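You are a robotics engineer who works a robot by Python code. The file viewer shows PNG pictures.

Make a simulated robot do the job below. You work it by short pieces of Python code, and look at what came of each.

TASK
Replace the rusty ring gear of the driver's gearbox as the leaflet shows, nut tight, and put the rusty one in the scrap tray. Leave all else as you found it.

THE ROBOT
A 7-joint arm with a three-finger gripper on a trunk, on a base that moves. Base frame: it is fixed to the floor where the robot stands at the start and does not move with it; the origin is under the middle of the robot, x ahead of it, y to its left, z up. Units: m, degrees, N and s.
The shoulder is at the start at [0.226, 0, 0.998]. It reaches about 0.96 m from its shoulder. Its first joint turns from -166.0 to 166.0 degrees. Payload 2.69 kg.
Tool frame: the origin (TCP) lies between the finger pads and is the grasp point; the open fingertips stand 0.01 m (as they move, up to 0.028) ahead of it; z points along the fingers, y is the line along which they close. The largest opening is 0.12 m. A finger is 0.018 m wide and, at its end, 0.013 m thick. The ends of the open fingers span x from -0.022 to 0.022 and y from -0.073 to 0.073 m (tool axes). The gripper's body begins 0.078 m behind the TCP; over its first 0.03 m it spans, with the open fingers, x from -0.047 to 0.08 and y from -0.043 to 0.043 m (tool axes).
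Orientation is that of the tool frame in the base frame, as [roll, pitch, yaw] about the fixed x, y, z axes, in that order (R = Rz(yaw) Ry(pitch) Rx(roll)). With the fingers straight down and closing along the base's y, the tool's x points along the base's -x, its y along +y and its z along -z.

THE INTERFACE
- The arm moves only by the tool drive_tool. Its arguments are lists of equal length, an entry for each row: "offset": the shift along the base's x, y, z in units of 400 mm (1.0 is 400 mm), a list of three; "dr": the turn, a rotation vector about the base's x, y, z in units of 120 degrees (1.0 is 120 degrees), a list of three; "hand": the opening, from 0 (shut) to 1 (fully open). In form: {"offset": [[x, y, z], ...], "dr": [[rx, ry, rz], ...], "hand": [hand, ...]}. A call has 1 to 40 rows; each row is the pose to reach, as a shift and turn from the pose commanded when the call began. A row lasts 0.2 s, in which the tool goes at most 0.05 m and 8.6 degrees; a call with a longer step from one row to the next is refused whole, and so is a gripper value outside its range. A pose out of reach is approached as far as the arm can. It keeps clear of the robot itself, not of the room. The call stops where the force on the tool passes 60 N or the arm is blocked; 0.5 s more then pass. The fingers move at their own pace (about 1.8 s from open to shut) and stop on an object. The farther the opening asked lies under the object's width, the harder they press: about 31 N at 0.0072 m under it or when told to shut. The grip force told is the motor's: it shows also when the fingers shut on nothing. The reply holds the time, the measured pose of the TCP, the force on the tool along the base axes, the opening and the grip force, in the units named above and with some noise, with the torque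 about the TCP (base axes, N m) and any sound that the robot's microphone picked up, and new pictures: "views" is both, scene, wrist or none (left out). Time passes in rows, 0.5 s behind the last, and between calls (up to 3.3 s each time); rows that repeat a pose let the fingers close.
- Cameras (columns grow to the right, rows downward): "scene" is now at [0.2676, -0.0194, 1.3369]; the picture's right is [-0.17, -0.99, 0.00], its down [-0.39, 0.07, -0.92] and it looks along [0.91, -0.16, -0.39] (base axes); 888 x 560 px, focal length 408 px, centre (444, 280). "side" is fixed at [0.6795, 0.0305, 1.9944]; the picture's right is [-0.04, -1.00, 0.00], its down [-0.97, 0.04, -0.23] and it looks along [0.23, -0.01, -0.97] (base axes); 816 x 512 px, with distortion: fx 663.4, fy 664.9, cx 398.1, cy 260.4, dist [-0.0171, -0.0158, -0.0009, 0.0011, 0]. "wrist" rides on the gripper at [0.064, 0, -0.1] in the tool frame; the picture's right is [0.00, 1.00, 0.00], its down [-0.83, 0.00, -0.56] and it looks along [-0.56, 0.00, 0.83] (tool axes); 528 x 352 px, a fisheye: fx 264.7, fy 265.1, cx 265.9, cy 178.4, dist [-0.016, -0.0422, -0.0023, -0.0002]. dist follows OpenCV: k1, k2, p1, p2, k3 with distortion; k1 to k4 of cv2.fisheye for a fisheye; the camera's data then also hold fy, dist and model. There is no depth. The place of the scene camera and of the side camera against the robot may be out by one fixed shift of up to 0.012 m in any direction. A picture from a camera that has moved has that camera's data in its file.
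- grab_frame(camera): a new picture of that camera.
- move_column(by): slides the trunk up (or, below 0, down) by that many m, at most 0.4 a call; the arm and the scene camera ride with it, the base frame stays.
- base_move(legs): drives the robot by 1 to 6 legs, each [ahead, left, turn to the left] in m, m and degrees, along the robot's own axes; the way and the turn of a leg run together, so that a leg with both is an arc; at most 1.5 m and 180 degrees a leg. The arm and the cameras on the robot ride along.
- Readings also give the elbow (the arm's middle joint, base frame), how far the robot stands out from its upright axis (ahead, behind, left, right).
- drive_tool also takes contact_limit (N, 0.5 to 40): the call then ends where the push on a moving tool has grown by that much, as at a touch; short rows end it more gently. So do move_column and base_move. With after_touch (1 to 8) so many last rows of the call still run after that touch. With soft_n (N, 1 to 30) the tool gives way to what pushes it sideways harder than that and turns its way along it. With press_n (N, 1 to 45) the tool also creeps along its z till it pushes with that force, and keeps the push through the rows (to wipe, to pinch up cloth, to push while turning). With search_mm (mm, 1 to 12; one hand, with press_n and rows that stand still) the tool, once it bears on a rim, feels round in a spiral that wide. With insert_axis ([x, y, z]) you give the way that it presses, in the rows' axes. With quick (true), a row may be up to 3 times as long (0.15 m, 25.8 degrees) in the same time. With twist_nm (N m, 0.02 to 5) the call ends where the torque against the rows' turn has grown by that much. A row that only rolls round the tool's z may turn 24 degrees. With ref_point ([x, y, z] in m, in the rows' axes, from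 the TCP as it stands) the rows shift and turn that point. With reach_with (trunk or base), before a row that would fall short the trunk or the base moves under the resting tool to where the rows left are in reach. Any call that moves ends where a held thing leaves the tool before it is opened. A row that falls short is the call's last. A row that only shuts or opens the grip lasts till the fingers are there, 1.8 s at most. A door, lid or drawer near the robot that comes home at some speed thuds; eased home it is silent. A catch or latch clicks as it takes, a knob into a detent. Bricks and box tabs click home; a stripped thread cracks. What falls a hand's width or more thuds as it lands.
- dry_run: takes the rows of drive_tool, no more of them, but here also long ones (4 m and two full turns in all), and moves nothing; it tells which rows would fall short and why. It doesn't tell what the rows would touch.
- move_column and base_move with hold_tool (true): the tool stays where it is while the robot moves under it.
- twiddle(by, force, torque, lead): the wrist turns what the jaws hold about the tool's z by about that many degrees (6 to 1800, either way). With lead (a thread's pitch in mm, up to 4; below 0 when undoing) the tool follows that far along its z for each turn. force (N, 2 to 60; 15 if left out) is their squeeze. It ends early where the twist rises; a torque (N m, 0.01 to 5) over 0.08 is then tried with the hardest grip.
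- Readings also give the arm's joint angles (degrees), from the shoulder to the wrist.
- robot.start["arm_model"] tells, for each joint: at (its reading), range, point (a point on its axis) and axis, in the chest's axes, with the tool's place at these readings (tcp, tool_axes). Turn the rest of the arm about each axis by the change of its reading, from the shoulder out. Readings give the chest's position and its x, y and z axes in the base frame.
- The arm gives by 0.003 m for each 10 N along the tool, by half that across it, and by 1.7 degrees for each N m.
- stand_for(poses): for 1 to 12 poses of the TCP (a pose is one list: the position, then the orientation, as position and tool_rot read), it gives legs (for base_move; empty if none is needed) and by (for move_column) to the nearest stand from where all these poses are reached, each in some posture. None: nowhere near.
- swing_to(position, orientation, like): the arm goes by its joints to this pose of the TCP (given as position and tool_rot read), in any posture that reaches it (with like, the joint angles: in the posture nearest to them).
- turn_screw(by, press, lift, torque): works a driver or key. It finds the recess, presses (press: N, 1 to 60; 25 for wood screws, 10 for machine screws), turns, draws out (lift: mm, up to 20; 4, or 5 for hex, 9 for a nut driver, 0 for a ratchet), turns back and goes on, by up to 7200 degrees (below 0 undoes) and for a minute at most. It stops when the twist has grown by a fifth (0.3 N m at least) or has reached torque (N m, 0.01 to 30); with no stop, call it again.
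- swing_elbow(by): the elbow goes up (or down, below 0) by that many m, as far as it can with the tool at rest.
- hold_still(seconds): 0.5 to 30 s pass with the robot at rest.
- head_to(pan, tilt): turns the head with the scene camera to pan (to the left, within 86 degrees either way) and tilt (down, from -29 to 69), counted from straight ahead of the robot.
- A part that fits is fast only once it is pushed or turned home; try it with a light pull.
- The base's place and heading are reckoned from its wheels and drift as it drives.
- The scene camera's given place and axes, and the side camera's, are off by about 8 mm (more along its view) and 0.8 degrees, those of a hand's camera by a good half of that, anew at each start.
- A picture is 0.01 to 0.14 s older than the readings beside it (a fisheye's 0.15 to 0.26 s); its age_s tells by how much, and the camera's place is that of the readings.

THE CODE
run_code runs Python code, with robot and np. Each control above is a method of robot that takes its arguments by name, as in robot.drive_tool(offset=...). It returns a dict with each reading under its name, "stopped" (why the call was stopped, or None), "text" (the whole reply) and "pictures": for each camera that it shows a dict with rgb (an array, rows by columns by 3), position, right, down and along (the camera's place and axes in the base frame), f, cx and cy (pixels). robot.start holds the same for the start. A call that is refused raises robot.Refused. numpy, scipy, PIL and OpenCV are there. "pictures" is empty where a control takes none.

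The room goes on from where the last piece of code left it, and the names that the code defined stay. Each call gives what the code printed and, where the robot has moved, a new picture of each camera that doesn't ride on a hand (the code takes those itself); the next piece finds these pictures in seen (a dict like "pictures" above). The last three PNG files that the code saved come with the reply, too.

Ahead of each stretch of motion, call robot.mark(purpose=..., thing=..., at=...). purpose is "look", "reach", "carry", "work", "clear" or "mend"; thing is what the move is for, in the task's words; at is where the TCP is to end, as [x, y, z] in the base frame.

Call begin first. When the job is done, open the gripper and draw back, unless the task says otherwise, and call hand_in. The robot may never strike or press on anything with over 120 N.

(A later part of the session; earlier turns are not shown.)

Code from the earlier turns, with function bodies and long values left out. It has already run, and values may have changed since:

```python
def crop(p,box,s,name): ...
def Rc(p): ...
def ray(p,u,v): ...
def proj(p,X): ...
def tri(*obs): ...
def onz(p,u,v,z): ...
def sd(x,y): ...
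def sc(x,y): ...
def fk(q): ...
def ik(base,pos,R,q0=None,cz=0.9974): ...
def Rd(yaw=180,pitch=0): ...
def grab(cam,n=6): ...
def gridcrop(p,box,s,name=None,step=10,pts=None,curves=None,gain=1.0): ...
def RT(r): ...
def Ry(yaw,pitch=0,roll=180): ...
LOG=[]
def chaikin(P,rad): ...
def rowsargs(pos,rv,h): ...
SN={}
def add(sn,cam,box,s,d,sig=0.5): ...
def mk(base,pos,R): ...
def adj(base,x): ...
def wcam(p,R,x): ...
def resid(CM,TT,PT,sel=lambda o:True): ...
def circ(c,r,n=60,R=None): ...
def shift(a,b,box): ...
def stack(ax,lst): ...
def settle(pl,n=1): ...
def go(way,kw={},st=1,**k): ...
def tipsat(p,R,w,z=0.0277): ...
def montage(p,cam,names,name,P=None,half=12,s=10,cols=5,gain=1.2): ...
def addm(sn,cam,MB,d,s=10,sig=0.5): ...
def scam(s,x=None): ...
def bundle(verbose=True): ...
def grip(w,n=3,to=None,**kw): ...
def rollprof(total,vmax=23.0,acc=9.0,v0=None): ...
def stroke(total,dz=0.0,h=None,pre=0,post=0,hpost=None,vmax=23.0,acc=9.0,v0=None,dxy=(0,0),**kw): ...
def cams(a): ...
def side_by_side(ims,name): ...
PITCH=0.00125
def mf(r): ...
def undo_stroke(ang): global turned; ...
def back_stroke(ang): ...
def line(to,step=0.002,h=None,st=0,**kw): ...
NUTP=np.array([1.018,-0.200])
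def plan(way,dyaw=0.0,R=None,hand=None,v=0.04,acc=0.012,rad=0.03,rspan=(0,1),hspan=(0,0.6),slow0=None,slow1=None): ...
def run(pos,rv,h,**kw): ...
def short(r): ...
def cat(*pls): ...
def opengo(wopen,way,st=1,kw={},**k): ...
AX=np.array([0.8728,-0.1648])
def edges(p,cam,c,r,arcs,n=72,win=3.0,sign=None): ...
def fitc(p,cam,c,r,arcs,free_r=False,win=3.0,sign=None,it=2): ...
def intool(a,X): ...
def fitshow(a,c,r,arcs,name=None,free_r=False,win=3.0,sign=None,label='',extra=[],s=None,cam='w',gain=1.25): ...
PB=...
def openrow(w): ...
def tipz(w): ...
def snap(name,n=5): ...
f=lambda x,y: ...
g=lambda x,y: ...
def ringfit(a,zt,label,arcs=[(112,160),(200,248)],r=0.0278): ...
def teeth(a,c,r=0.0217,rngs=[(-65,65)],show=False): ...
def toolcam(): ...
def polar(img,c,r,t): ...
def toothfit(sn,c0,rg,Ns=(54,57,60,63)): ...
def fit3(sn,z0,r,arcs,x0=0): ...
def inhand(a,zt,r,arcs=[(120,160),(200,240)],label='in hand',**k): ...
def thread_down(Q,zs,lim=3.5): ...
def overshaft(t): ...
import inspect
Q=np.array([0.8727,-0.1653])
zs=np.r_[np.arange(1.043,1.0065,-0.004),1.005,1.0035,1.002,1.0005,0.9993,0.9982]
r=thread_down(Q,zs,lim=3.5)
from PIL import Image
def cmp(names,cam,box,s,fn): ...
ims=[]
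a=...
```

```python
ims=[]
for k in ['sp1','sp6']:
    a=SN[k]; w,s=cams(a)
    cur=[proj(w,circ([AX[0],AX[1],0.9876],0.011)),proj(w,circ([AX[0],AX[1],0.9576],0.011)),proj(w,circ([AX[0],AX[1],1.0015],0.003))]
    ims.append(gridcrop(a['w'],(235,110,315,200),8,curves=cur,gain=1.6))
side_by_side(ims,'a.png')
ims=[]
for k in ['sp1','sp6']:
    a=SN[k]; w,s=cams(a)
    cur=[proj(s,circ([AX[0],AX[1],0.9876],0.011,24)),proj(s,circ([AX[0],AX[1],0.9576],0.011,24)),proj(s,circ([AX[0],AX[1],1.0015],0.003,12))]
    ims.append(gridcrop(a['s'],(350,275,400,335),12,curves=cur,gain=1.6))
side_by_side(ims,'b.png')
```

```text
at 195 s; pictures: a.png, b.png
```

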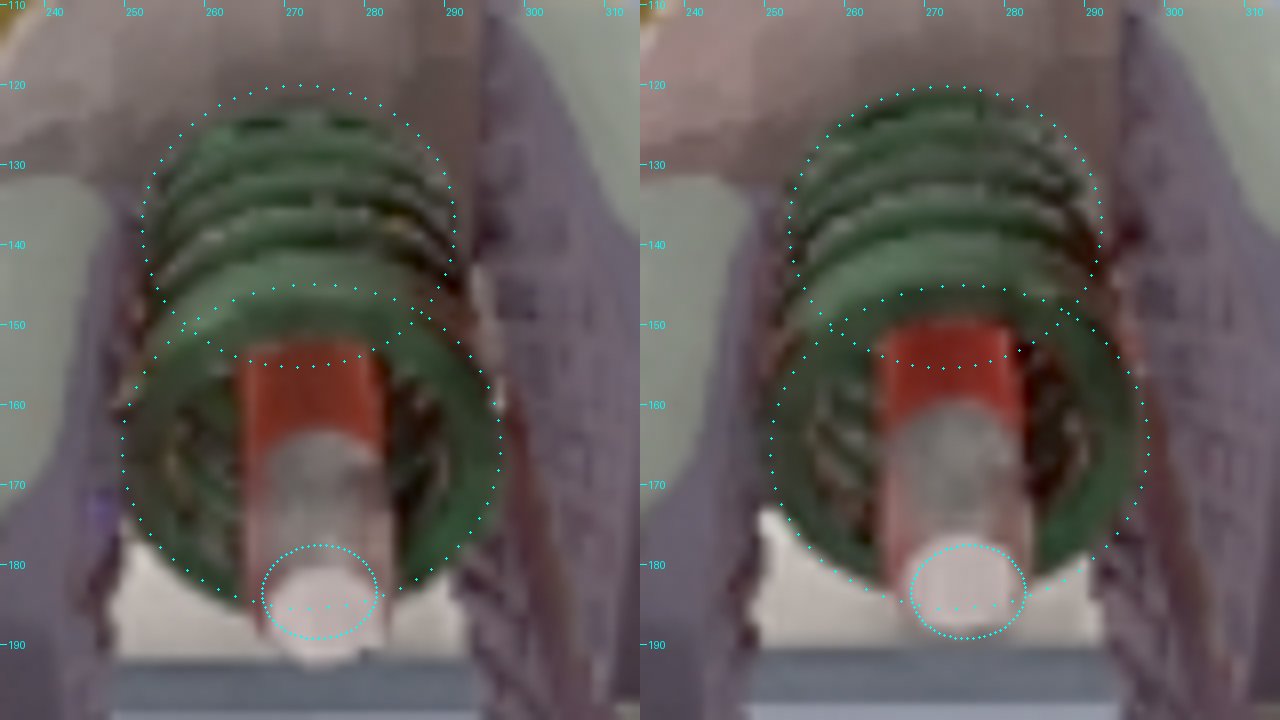

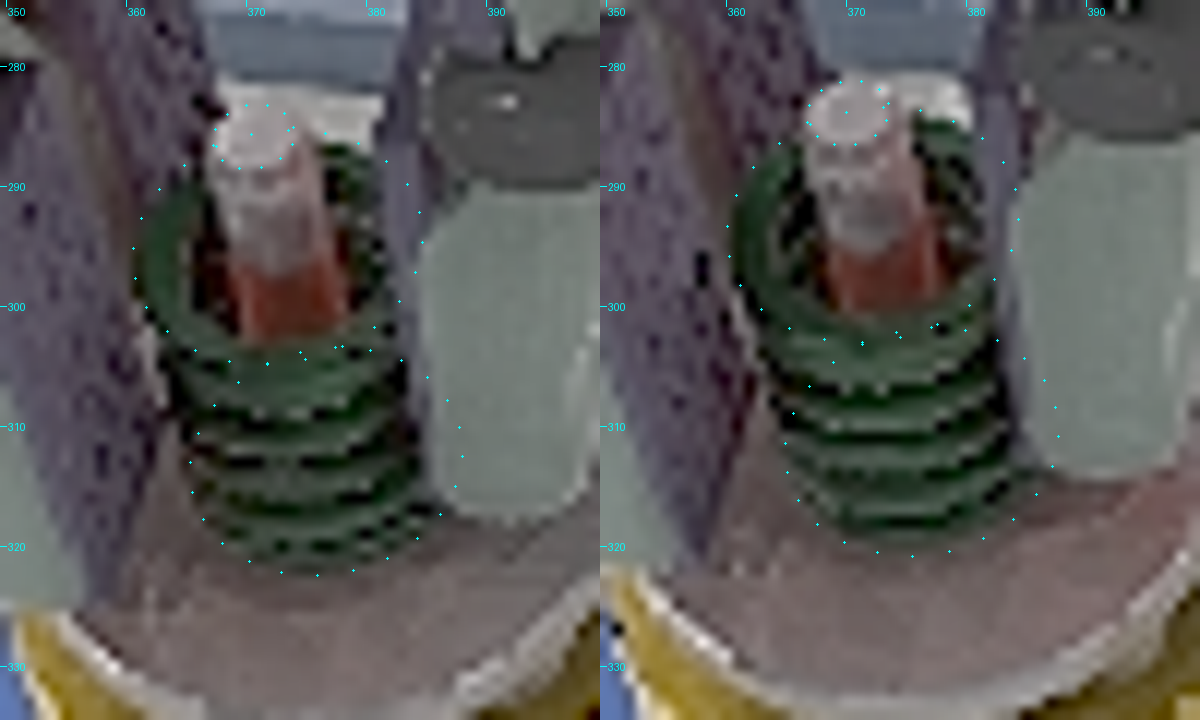

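```python
for k in ['wa0','wa1','wa2','wa3','wa4','nutp','nutdown','n1','n2','n3','n4','n5','n6','n7','u0','u1','u2','u3']:
    a=SN[k]; print(k,a['p'],a['R'].as_euler('xyz',degrees=True).round(1),a['h'],a['r'].get('width'))
print(PB,NUTP,PITCH)
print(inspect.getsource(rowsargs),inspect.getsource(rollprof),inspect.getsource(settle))
for i,(c,r) in enumerate(LOG):
    print(i,r['clock'],np.round(c['p'],4),c['R'].as_euler('xyz',degrees=True).round(0)[2],c['h'],r['width'],r['finger_force'],r['ft_force'],(r['stopped'] or '')[:50])
```

```text
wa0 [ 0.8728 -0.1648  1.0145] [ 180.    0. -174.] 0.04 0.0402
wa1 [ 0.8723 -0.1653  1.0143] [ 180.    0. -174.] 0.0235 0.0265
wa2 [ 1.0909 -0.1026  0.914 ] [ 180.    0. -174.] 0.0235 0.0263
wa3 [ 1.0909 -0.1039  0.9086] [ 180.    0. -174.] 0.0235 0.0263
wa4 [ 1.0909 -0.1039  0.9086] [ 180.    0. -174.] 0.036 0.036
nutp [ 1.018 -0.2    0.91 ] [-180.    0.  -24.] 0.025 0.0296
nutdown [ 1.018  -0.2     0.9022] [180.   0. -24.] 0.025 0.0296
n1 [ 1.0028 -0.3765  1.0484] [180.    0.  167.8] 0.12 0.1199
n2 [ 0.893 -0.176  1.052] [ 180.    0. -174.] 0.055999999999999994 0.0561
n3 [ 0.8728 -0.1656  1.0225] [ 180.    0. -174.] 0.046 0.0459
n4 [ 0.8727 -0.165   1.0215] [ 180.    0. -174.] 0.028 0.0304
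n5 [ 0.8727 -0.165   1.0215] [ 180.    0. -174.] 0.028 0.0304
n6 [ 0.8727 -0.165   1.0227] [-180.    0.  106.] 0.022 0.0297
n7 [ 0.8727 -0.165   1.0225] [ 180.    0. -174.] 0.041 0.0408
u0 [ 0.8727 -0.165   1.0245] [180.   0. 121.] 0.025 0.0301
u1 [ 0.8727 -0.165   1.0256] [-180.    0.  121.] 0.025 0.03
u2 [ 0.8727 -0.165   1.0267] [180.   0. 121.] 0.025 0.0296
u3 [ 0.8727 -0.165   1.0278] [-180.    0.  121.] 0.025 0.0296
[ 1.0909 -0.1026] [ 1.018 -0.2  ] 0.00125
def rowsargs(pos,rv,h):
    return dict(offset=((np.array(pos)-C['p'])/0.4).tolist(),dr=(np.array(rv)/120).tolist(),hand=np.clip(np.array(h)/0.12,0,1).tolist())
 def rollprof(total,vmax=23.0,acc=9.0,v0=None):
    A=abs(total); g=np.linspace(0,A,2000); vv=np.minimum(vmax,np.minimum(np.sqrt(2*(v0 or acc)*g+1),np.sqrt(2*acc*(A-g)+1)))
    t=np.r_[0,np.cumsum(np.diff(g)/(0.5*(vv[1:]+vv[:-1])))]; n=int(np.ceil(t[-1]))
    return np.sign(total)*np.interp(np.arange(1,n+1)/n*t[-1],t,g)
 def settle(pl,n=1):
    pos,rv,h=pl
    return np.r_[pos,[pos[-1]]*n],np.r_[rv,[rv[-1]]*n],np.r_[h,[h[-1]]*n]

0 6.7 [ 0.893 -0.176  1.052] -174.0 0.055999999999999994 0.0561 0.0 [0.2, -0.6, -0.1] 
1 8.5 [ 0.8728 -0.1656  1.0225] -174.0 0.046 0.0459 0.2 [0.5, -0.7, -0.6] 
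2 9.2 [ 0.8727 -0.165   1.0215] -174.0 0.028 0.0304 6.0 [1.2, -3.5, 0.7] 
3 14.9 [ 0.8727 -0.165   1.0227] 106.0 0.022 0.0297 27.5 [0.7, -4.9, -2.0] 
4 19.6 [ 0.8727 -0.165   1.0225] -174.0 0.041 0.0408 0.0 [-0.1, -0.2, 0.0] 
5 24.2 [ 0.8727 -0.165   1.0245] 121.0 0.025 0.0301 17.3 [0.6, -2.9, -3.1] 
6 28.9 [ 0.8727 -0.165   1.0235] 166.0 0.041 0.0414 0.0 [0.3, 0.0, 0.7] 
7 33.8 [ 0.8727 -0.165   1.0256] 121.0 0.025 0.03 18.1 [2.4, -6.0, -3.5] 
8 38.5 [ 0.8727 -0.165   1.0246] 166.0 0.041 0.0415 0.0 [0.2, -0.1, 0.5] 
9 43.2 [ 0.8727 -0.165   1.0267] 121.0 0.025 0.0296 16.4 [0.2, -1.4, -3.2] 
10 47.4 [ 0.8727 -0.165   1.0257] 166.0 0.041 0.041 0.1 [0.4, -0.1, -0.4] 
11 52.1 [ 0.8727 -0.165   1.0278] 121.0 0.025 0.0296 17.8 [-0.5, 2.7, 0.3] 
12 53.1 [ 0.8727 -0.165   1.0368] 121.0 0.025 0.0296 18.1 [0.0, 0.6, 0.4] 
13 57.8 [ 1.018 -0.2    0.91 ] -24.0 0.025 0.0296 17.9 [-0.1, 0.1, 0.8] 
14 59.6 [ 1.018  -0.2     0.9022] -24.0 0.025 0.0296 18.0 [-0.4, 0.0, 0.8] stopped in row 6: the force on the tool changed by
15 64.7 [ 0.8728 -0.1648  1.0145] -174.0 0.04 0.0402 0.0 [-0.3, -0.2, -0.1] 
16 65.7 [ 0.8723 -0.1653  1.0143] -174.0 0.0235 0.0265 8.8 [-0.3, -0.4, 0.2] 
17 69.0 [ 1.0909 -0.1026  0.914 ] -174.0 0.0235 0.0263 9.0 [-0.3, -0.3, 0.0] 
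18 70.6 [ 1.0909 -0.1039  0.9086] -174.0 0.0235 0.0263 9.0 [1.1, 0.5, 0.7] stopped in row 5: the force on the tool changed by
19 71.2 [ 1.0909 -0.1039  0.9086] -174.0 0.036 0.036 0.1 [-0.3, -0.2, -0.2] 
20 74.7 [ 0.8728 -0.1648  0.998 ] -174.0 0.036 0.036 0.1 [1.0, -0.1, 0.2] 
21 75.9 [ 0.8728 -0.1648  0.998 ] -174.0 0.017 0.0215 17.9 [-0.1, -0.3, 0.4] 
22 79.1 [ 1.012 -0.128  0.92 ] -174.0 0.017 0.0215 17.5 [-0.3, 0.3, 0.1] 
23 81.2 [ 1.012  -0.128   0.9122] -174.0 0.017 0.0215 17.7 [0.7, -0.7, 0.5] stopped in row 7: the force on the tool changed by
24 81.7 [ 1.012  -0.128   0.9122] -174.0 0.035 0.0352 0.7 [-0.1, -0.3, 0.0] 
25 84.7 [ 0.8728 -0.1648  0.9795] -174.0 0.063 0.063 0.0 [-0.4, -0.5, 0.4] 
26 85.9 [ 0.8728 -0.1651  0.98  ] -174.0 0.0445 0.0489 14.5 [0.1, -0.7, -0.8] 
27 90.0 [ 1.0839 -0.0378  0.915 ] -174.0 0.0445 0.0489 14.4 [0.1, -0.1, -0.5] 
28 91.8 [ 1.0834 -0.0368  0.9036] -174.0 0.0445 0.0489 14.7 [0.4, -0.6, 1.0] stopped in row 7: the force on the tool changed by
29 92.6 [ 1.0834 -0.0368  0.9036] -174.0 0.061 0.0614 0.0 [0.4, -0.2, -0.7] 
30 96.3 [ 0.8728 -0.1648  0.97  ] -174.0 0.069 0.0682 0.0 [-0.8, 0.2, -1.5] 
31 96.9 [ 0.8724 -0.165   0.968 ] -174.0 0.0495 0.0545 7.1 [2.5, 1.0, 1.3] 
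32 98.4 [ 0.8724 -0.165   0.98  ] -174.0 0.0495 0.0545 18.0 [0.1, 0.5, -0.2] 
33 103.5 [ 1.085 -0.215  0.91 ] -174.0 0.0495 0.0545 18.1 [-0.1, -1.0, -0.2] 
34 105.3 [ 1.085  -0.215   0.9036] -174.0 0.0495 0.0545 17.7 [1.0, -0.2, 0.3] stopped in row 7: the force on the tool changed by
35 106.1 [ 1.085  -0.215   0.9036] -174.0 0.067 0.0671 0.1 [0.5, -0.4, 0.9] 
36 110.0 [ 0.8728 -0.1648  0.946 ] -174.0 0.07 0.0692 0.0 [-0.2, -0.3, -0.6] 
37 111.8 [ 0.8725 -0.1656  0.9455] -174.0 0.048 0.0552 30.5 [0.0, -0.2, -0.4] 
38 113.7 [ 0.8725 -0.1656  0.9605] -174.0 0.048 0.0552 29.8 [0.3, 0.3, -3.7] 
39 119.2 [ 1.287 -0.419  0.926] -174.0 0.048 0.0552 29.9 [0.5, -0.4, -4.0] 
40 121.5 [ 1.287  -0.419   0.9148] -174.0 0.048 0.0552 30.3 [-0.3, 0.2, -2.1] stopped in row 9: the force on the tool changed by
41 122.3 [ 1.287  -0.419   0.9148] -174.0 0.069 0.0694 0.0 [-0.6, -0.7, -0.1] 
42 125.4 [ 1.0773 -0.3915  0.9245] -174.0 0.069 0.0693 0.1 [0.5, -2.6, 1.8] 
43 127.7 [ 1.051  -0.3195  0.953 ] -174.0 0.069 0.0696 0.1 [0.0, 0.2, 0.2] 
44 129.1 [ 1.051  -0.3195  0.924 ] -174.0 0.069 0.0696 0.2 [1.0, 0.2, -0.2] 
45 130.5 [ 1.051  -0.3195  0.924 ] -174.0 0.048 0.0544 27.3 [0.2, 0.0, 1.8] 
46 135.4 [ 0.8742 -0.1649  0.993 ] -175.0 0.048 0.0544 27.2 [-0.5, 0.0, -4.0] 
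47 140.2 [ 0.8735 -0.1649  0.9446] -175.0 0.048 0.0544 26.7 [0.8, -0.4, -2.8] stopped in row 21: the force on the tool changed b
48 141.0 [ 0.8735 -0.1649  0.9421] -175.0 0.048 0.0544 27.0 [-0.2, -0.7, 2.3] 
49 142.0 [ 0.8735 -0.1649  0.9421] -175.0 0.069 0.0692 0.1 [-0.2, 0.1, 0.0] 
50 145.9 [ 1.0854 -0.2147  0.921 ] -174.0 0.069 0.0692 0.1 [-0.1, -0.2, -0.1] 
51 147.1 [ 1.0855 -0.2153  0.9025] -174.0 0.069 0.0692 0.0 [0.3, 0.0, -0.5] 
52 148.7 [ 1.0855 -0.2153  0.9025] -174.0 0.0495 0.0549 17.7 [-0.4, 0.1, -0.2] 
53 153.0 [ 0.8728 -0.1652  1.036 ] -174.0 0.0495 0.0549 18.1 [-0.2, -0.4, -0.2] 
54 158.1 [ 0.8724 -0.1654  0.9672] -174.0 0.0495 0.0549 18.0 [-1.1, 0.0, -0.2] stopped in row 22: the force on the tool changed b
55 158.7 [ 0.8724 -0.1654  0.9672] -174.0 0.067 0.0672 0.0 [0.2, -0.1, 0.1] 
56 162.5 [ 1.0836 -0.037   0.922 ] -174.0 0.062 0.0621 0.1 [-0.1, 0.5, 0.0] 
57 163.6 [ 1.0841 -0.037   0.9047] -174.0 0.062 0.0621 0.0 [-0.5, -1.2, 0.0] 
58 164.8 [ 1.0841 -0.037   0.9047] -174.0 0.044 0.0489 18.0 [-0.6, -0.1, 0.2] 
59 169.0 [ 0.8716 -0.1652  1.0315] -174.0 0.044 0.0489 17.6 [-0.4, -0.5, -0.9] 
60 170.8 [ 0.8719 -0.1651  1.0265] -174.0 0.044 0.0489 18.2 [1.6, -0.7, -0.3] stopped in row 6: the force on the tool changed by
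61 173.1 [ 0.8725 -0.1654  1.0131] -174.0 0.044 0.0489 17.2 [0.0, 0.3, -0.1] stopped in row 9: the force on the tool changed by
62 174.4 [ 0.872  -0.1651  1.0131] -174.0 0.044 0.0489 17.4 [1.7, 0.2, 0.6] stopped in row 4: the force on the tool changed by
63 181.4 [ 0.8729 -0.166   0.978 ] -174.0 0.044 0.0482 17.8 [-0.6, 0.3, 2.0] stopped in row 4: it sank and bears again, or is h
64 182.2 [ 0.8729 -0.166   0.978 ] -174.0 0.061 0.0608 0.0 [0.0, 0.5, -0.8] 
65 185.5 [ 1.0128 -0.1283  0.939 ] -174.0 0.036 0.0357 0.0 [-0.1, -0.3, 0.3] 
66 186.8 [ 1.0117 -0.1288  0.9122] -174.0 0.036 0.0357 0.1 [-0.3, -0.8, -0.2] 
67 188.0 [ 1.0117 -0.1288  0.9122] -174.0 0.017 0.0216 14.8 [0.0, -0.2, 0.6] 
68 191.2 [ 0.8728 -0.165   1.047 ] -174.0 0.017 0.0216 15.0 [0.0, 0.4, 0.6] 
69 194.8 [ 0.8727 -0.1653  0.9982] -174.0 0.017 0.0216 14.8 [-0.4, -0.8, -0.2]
at 195 s; pictures: none, as the robot has not moved
```

```python
robot.mark(purpose='clear',thing='spring',at=[0.8727,-0.1653,1.05])
openrow(0.036)
robot.mark(purpose='reach',thing='washer',at=[1.0911,-0.1032,0.908])
r=go([[0.8727,-0.1653,1.062],[0.93,-0.15,1.062],[1.0911,-0.1032,0.99],[1.0911,-0.1032,0.928]],hand=0.039,slow0=(0.025,0.014),rad=0.025,st=2)
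a=snap('wa5')
c,rr,im=fitshow(a,[1.0912,-0.1028,0.884],0.014,[(0,360)],None,label='washer',s=8)
c2,rr2,im2=fitshow(a,[1.0912,-0.1028,0.884],0.014,[(0,360)],None,label='washer free r',s=8,free_r=True)
side_by_side([im,im2],'a.png')
cmp(['wa3','wa5'],'s',(335,275,425,385),6,'b.png')
Image.fromarray(a['w']['rgb']).resize((1056,704),Image.BICUBIC).save('c.png')
```

```text
clock=195.6; position=[0.8751, -0.1643, 0.9972]; tool_rot=[-179.8, -0.1, -174.1]; ft_force=[-0.5, 1.1, -0.2]; mean force=[0.09, -0.4, -0.26]; moment=[0.0, -0.02, -0.01]; width=0.0358; finger_force=0.2 | j [-118, 105, 49, 132, 49, 106, 136] | 
   cmd [ 0.8727 -0.1653  0.9982] [-180.    0. -174.] err mm [ 2.4  1.  -1. ]
clock=198.7; position=[1.0926, -0.1048, 0.9279]; tool_rot=[-179.9, 0.0, -174.3]; ft_force=[-1.0, -0.4, 0.6]; mean force=[-0.07, 0.13, -0.56]; moment=[-0.02, -0.02, 0.0]; width=0.0393; finger_force=0.0 | j [-90, 102, 75, 101, 74, 101, 147] | 
   cmd [ 1.0911 -0.1032  0.928 ] [-180.    0. -174.] err mm [ 1.5 -1.6 -0.1]
washer centre [ 1.0903 -0.1024  0.884 ] r 14.0 res 0.12 in tool [ 0.71  0.9  44.  ]
washer free r centre [ 1.0903 -0.1024  0.884 ] r 14.07 res 0.12 in tool [ 0.71  0.92 44.  ]
at 199 s; pictures: scene, side, a.png, b.png, c.png
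```

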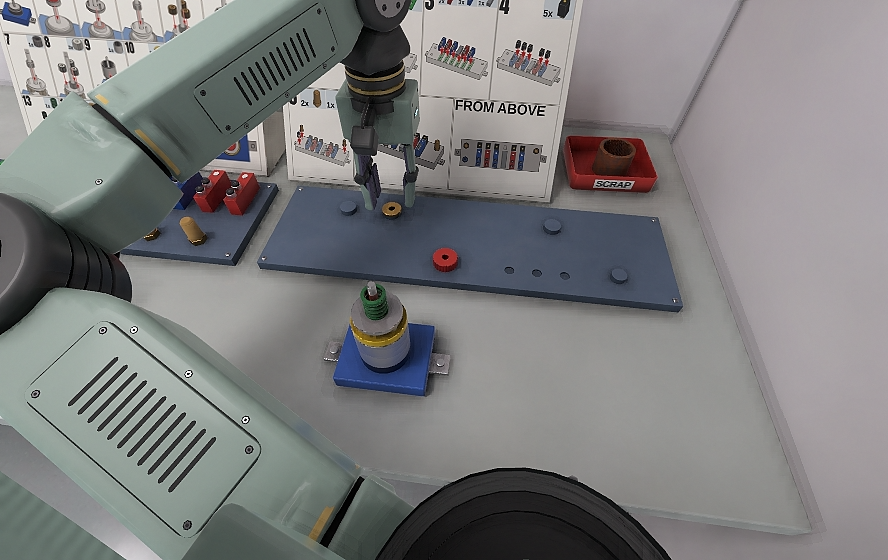

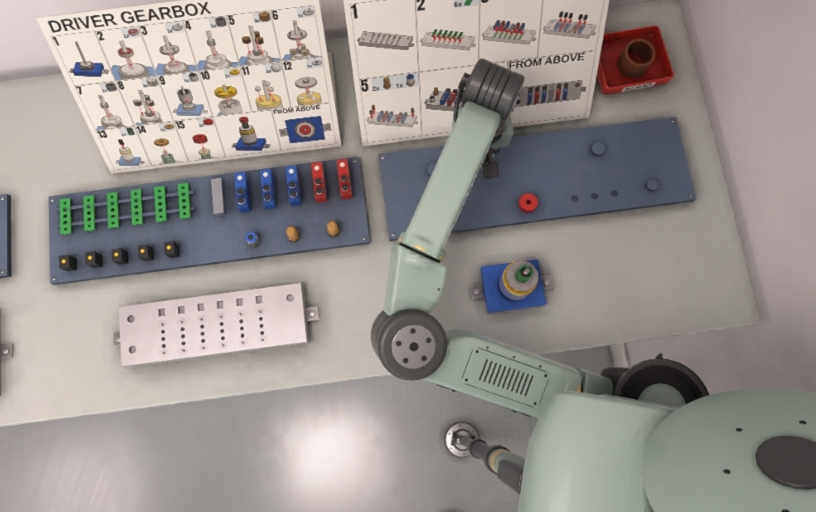

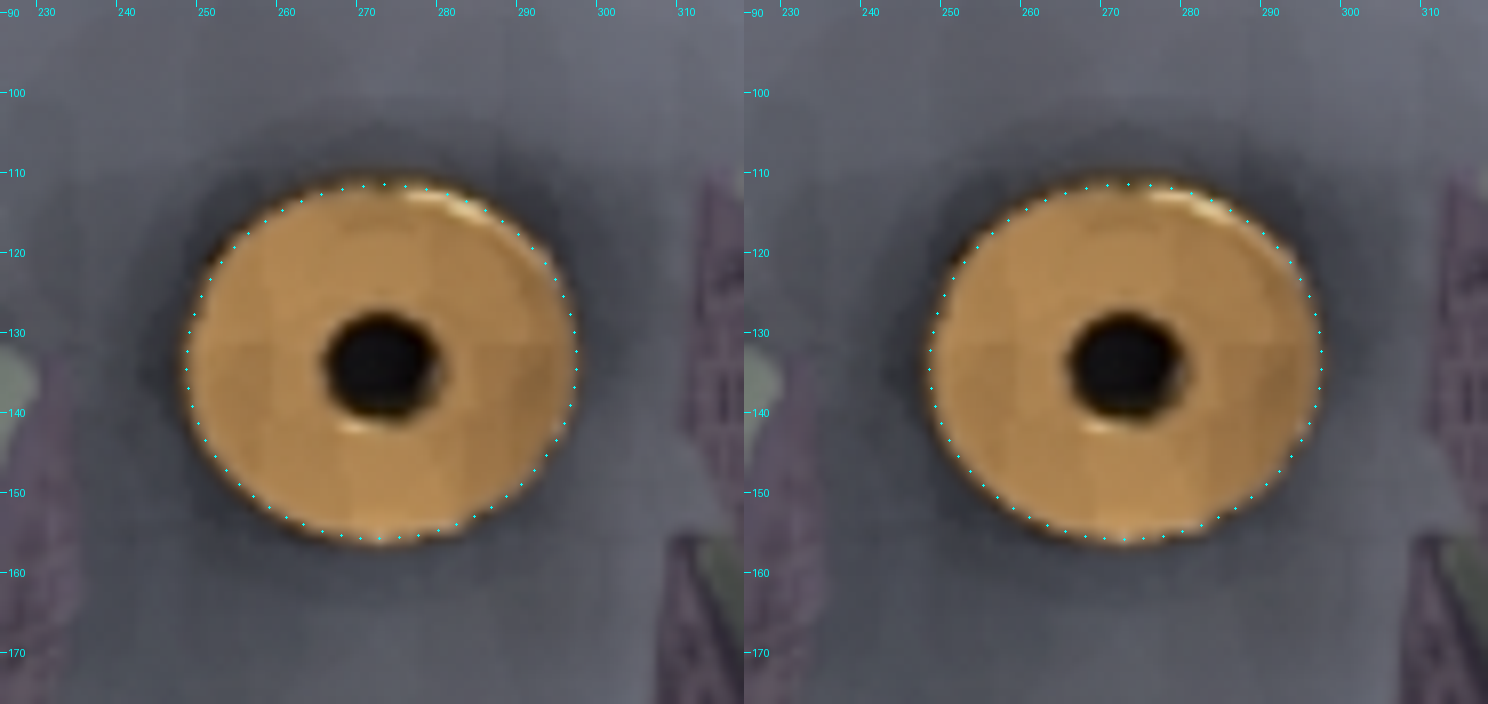

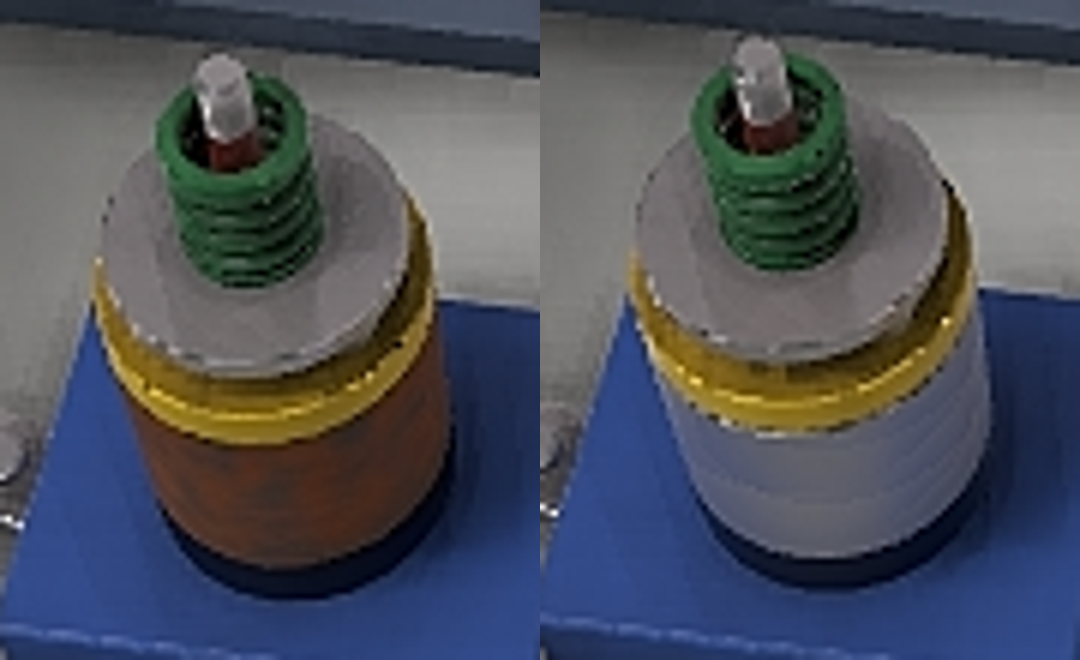

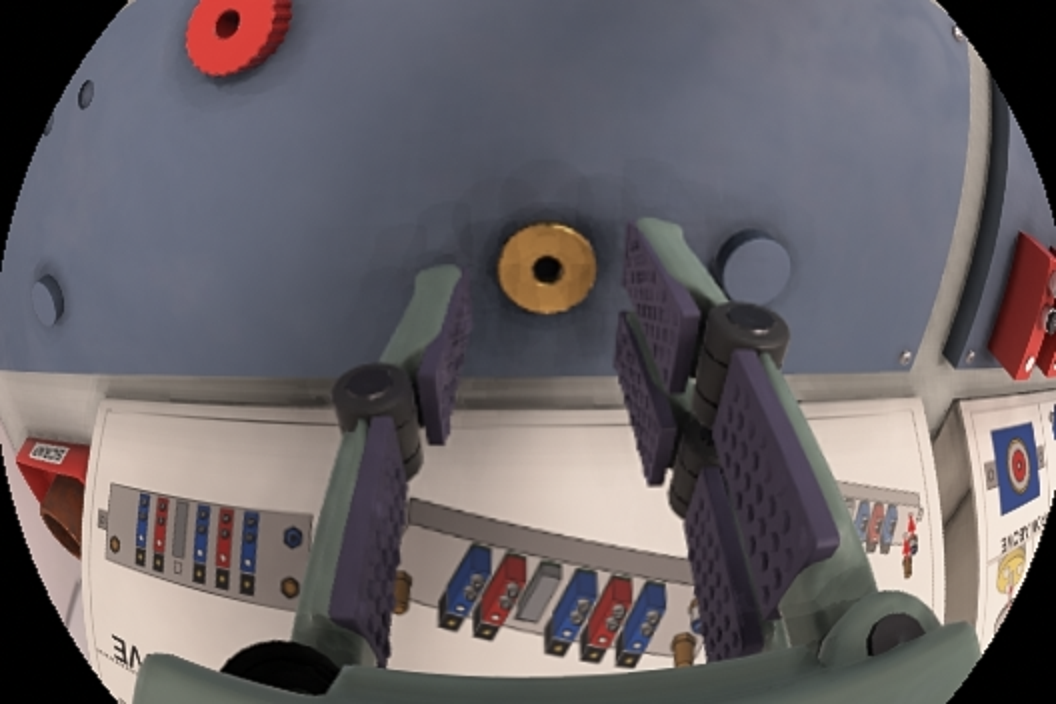

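```python
r=go([[1.0904,-0.1028,0.9072]],v=0.008,acc=0.004,st=0)
r=grip(0.0225,5)
a=snap('wa6')
t,im=inhand(a,0.0232,0.014,arcs=[(-40,40),(140,220)],s=8)
t1,im1=inhand(SN['wa1'],0.0227,0.014,arcs=[(-40,40),(140,220)],s=8,label='first grip')
side_by_side([im1,im],'a.png')
```

```text
clock=200.0; position=[1.09, -0.1036, 0.9055]; tool_rot=[-179.9, -0.1, -174.3]; ft_force=[1.0, -0.2, -0.1]; moment=[0.01, -0.03, 0.0]; width=0.0393; finger_force=0.1 | j [-91, 101, 76, 103, 75, 99, 147] | 
   cmd [ 1.0904 -0.1028  0.9072] [-180.    0. -174.] err mm [-0.4 -0.8 -1.7]
clock=201.6; position=[1.0903, -0.1025, 0.9064]; tool_rot=[-179.9, 0.0, -174.3]; ft_force=[-0.2, 0.0, -0.7]; mean force=[-0.06, -0.1, 0.44]; moment=[0.01, 0.01, -0.01]; width=0.0265; finger_force=11.6 | j [-91, 101, 76, 103, 75, 99, 147] | 
   cmd [ 1.0904 -0.1028  0.9072] [-180.    0. -174.] err mm [-0.1  0.3 -0.8]
in hand centre [ 1.091  -0.1019  0.884 ] r 14.0 res 0.22 in tool [-0.73  0.84 23.2 ]
first grip centre [ 0.8712 -0.1656  0.9916] r 14.0 res 0.31 in tool [ 1.15 -0.21 22.7 ]
at 202 s; pictures: scene, side, a.png
```

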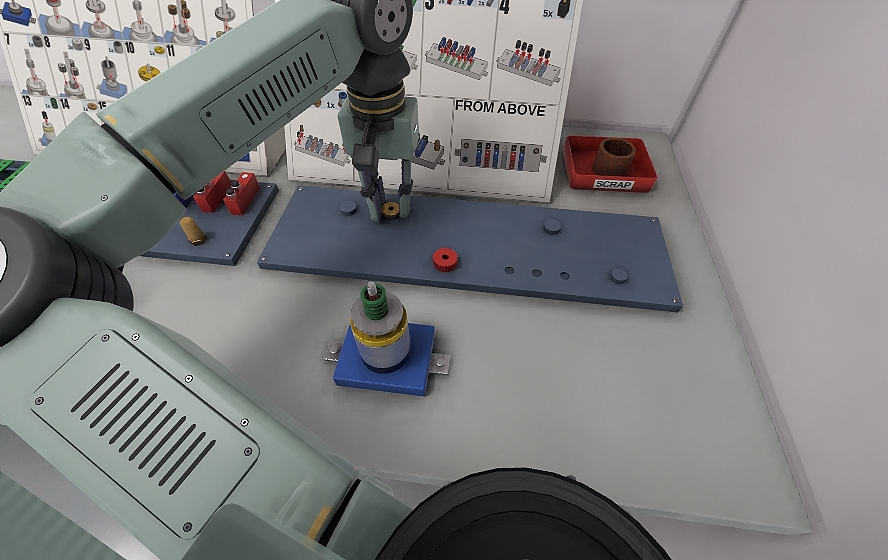

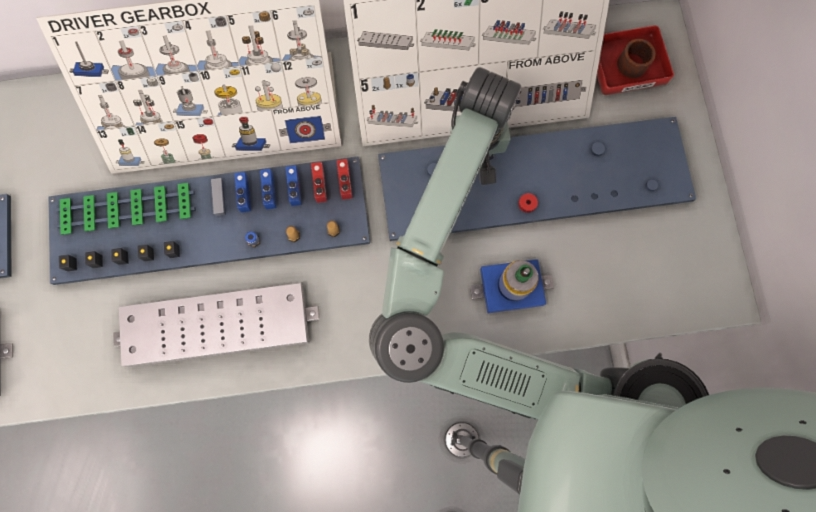

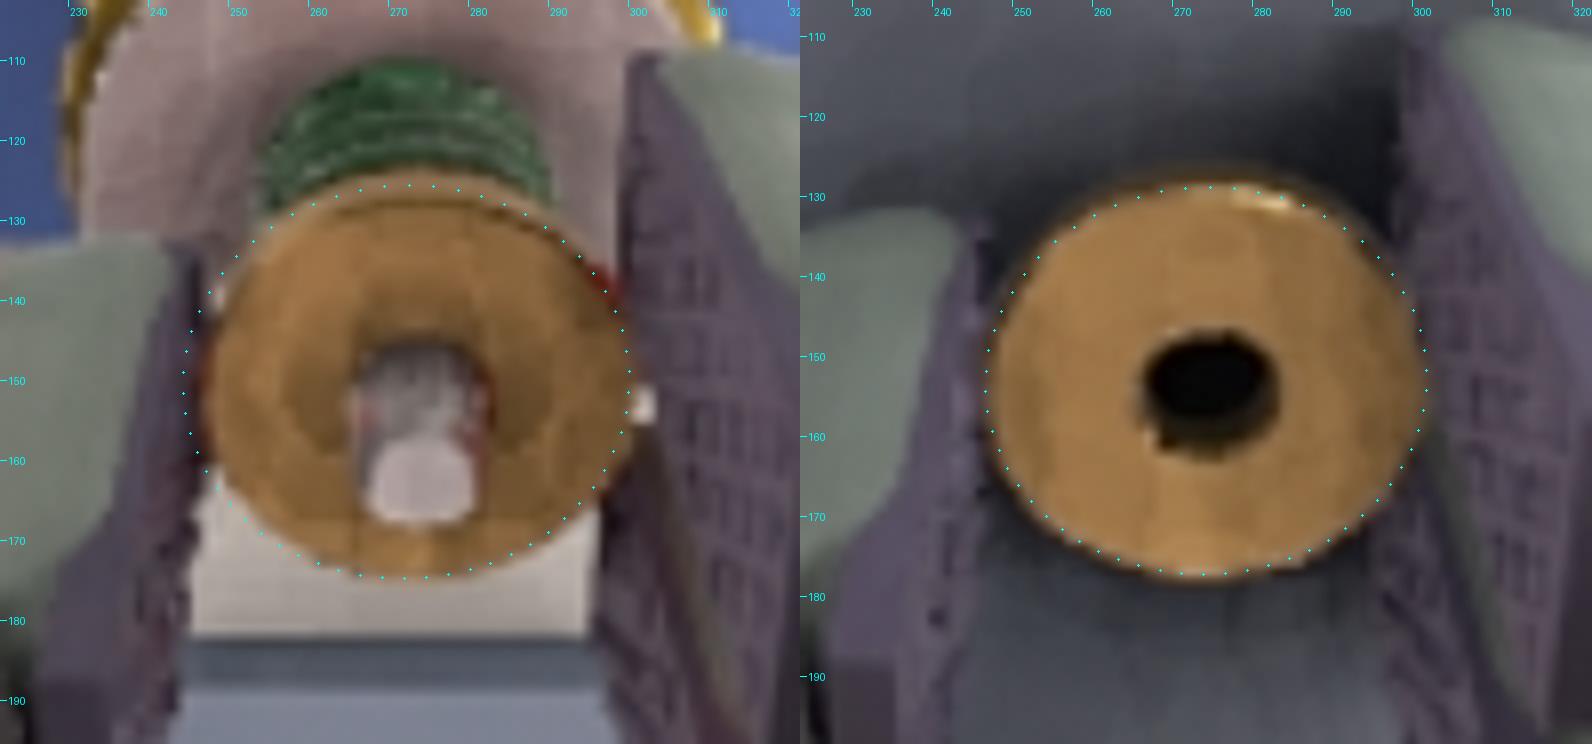

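```python
Q=overshaft([-0.4,0.7]); print(Q)
robot.mark(purpose='carry',thing='washer',at=[Q[0],Q[1],1.0145])
r=go([[1.0904,-0.1028,0.97],[0.96,-0.14,1.058],[Q[0],Q[1],1.058],[Q[0],Q[1],1.032]],rad=0.025,slow0=(0.006,0.008),slow1=(0.012,0.007),st=2)
a=snap('wa7')
t,im=inhand(a,0.0230,0.014,arcs=[(-40,40),(140,220)],s=8)
w,s=cams(a)
cur=[proj(w,circ([AX[0],AX[1],0.9876],0.011)),proj(w,circ([AX[0],AX[1],0.9576],0.025,90)),proj(w,circ([AX[0],AX[1],1.0015],0.003,16))]
im2=gridcrop(a['w'],(215,70,330,190),7,curves=cur,gain=1.3)
side_by_side([im,im2],'a.png')
cur=[proj(s,circ([AX[0],AX[1],0.9876],0.011,24)),proj(s,circ([AX[0],AX[1],1.009],0.014,36)),proj(s,circ([AX[0],AX[1],1.0015],0.003,12))]
gridcrop(a['s'],(340,250,405,325),12,'b.png',curves=cur,gain=1.4)
```

```text
[ 0.8725 -0.1655]
clock=204.8; position=[0.8711, -0.1655, 1.03]; tool_rot=[-179.9, 0.0, -174.3]; ft_force=[-0.3, 0.5, -1.2]; mean force=[-0.3, 0.09, -0.11]; moment=[0.03, -0.03, -0.02]; width=0.0265; finger_force=12.0 | j [-118, 107, 46, 129, 46, 108, 136] | 
   cmd [ 0.8725 -0.1655  1.032 ] [-180.    0. -174.] err mm [-1.4  0.  -2. ]
in hand centre [ 0.8722 -0.165   1.009 ] r 14.0 res 0.2 in tool [ 0.19  0.56 23.  ]
at 205 s; pictures: scene, side, a.png, b.png
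```

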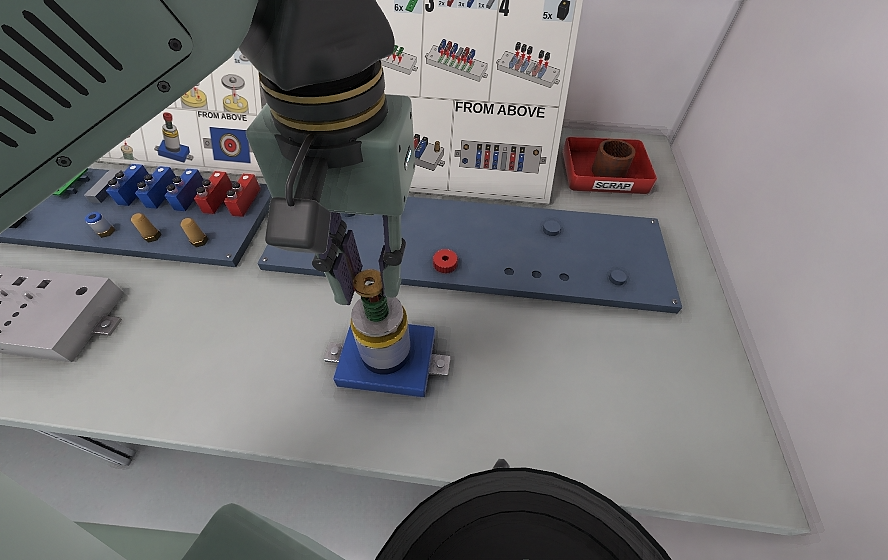

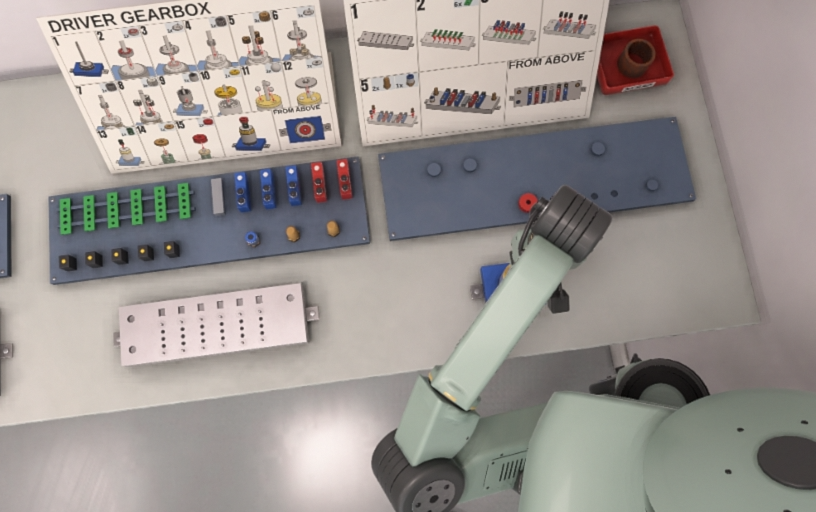

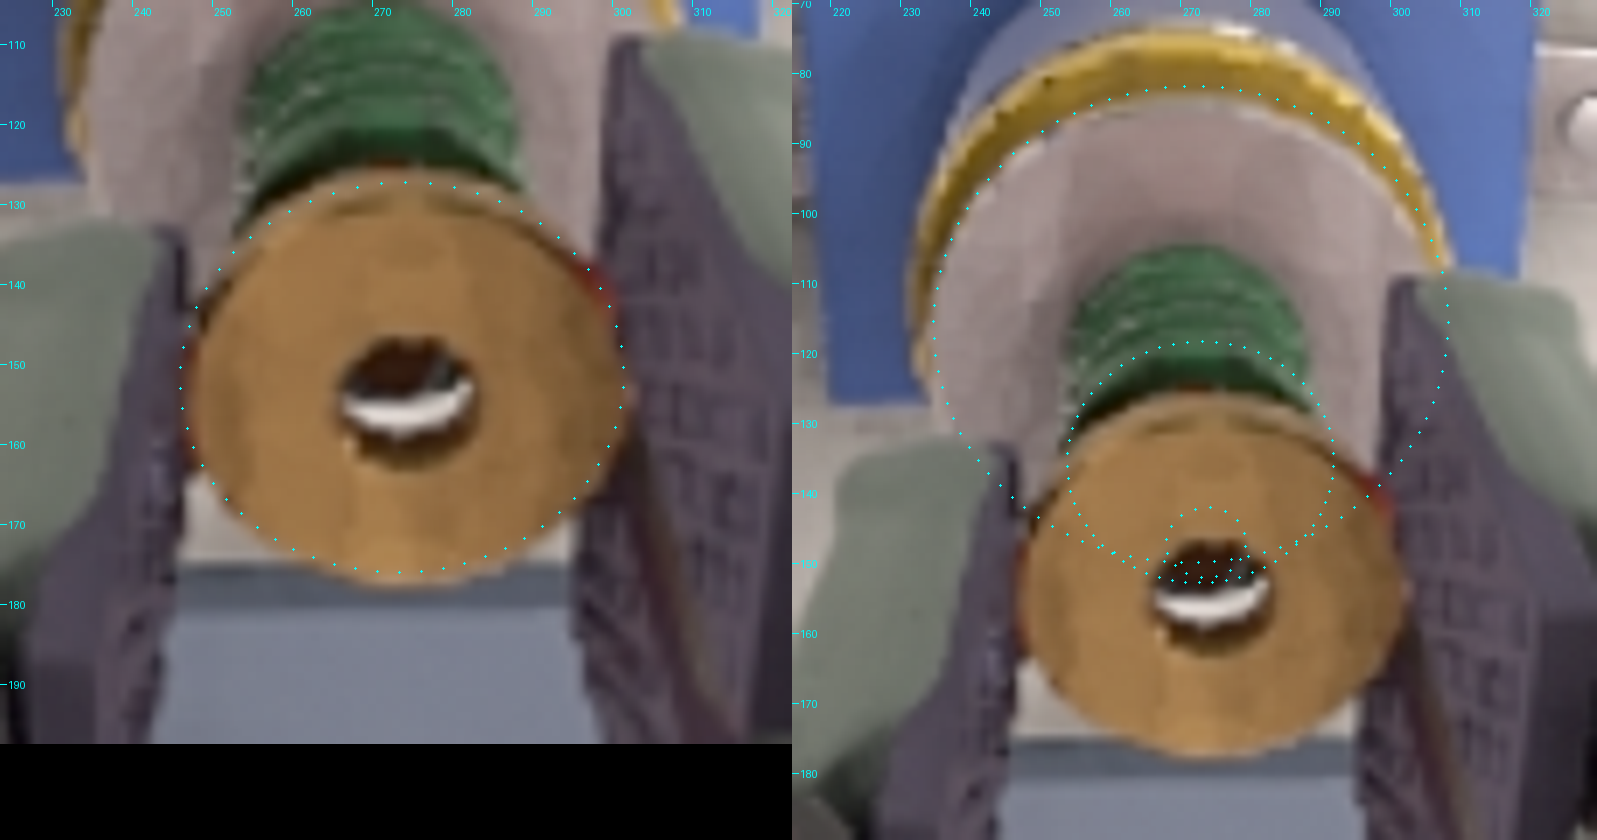

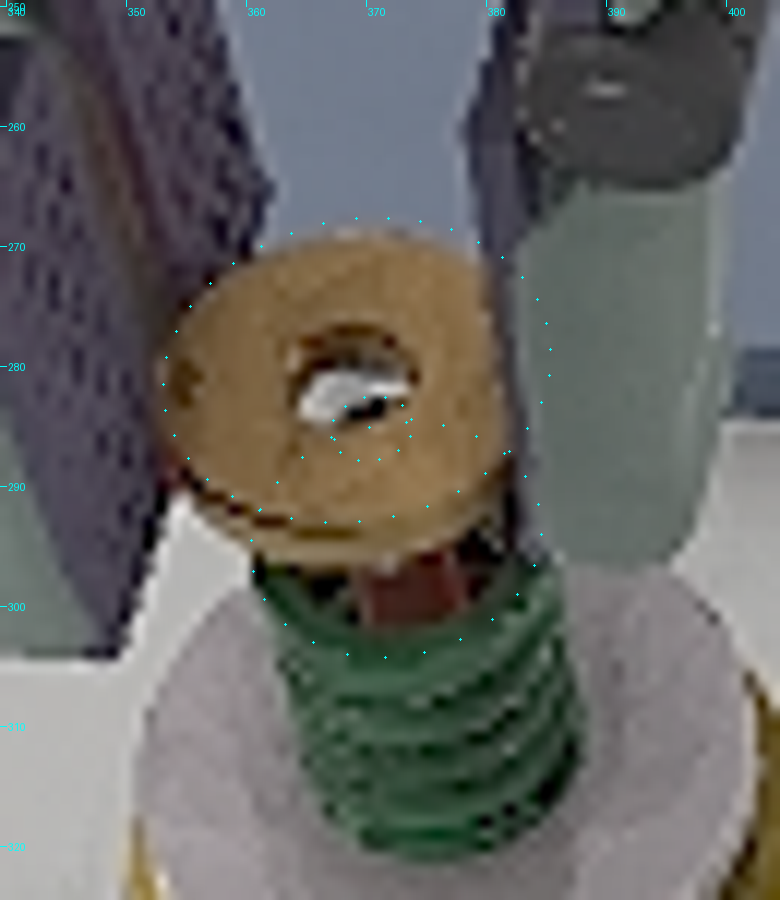

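```python
Q=np.array([0.8731,-0.1654])
zs=np.r_[1.0305,1.029,1.0275,1.026,1.024,1.0215,1.019,1.017,1.0155,1.0145,1.0137]
r=thread_down(Q,zs,lim=3.0)
print(r['stopped'])
a=snap('wa8')
cmp(['wa1','wa8'],'s',(335,255,425,355),7,'a.png')
cmp(['wa1','wa8'],'w',(205,80,345,215),5,'b.png')
```

```text
clock=207.3; position=[0.8731, -0.1663, 1.015]; tool_rot=[-179.9, 0.0, -174.3]; ft_force=[1.1, -0.3, 0.0]; moment=[-0.03, 0.02, 0.06]; width=0.0265; finger_force=11.5 | j [-118, 106, 48, 130, 48, 107, 136] | stopped in row 10: the force on the tool changed by as much as was asked; the commanded pose now lies on the row's line, as far along as the tool got
   cmd [ 0.8731 -0.1654  1.015 ] [-180.    0. -174.] err mm [ 0.  -0.9  0. ]
stopped in row 10: the force on the tool changed by as much as was asked; the commanded pose now lies on the row's line, as far along as the tool got
at 207 s; pictures: scene, side, a.png, b.png
```

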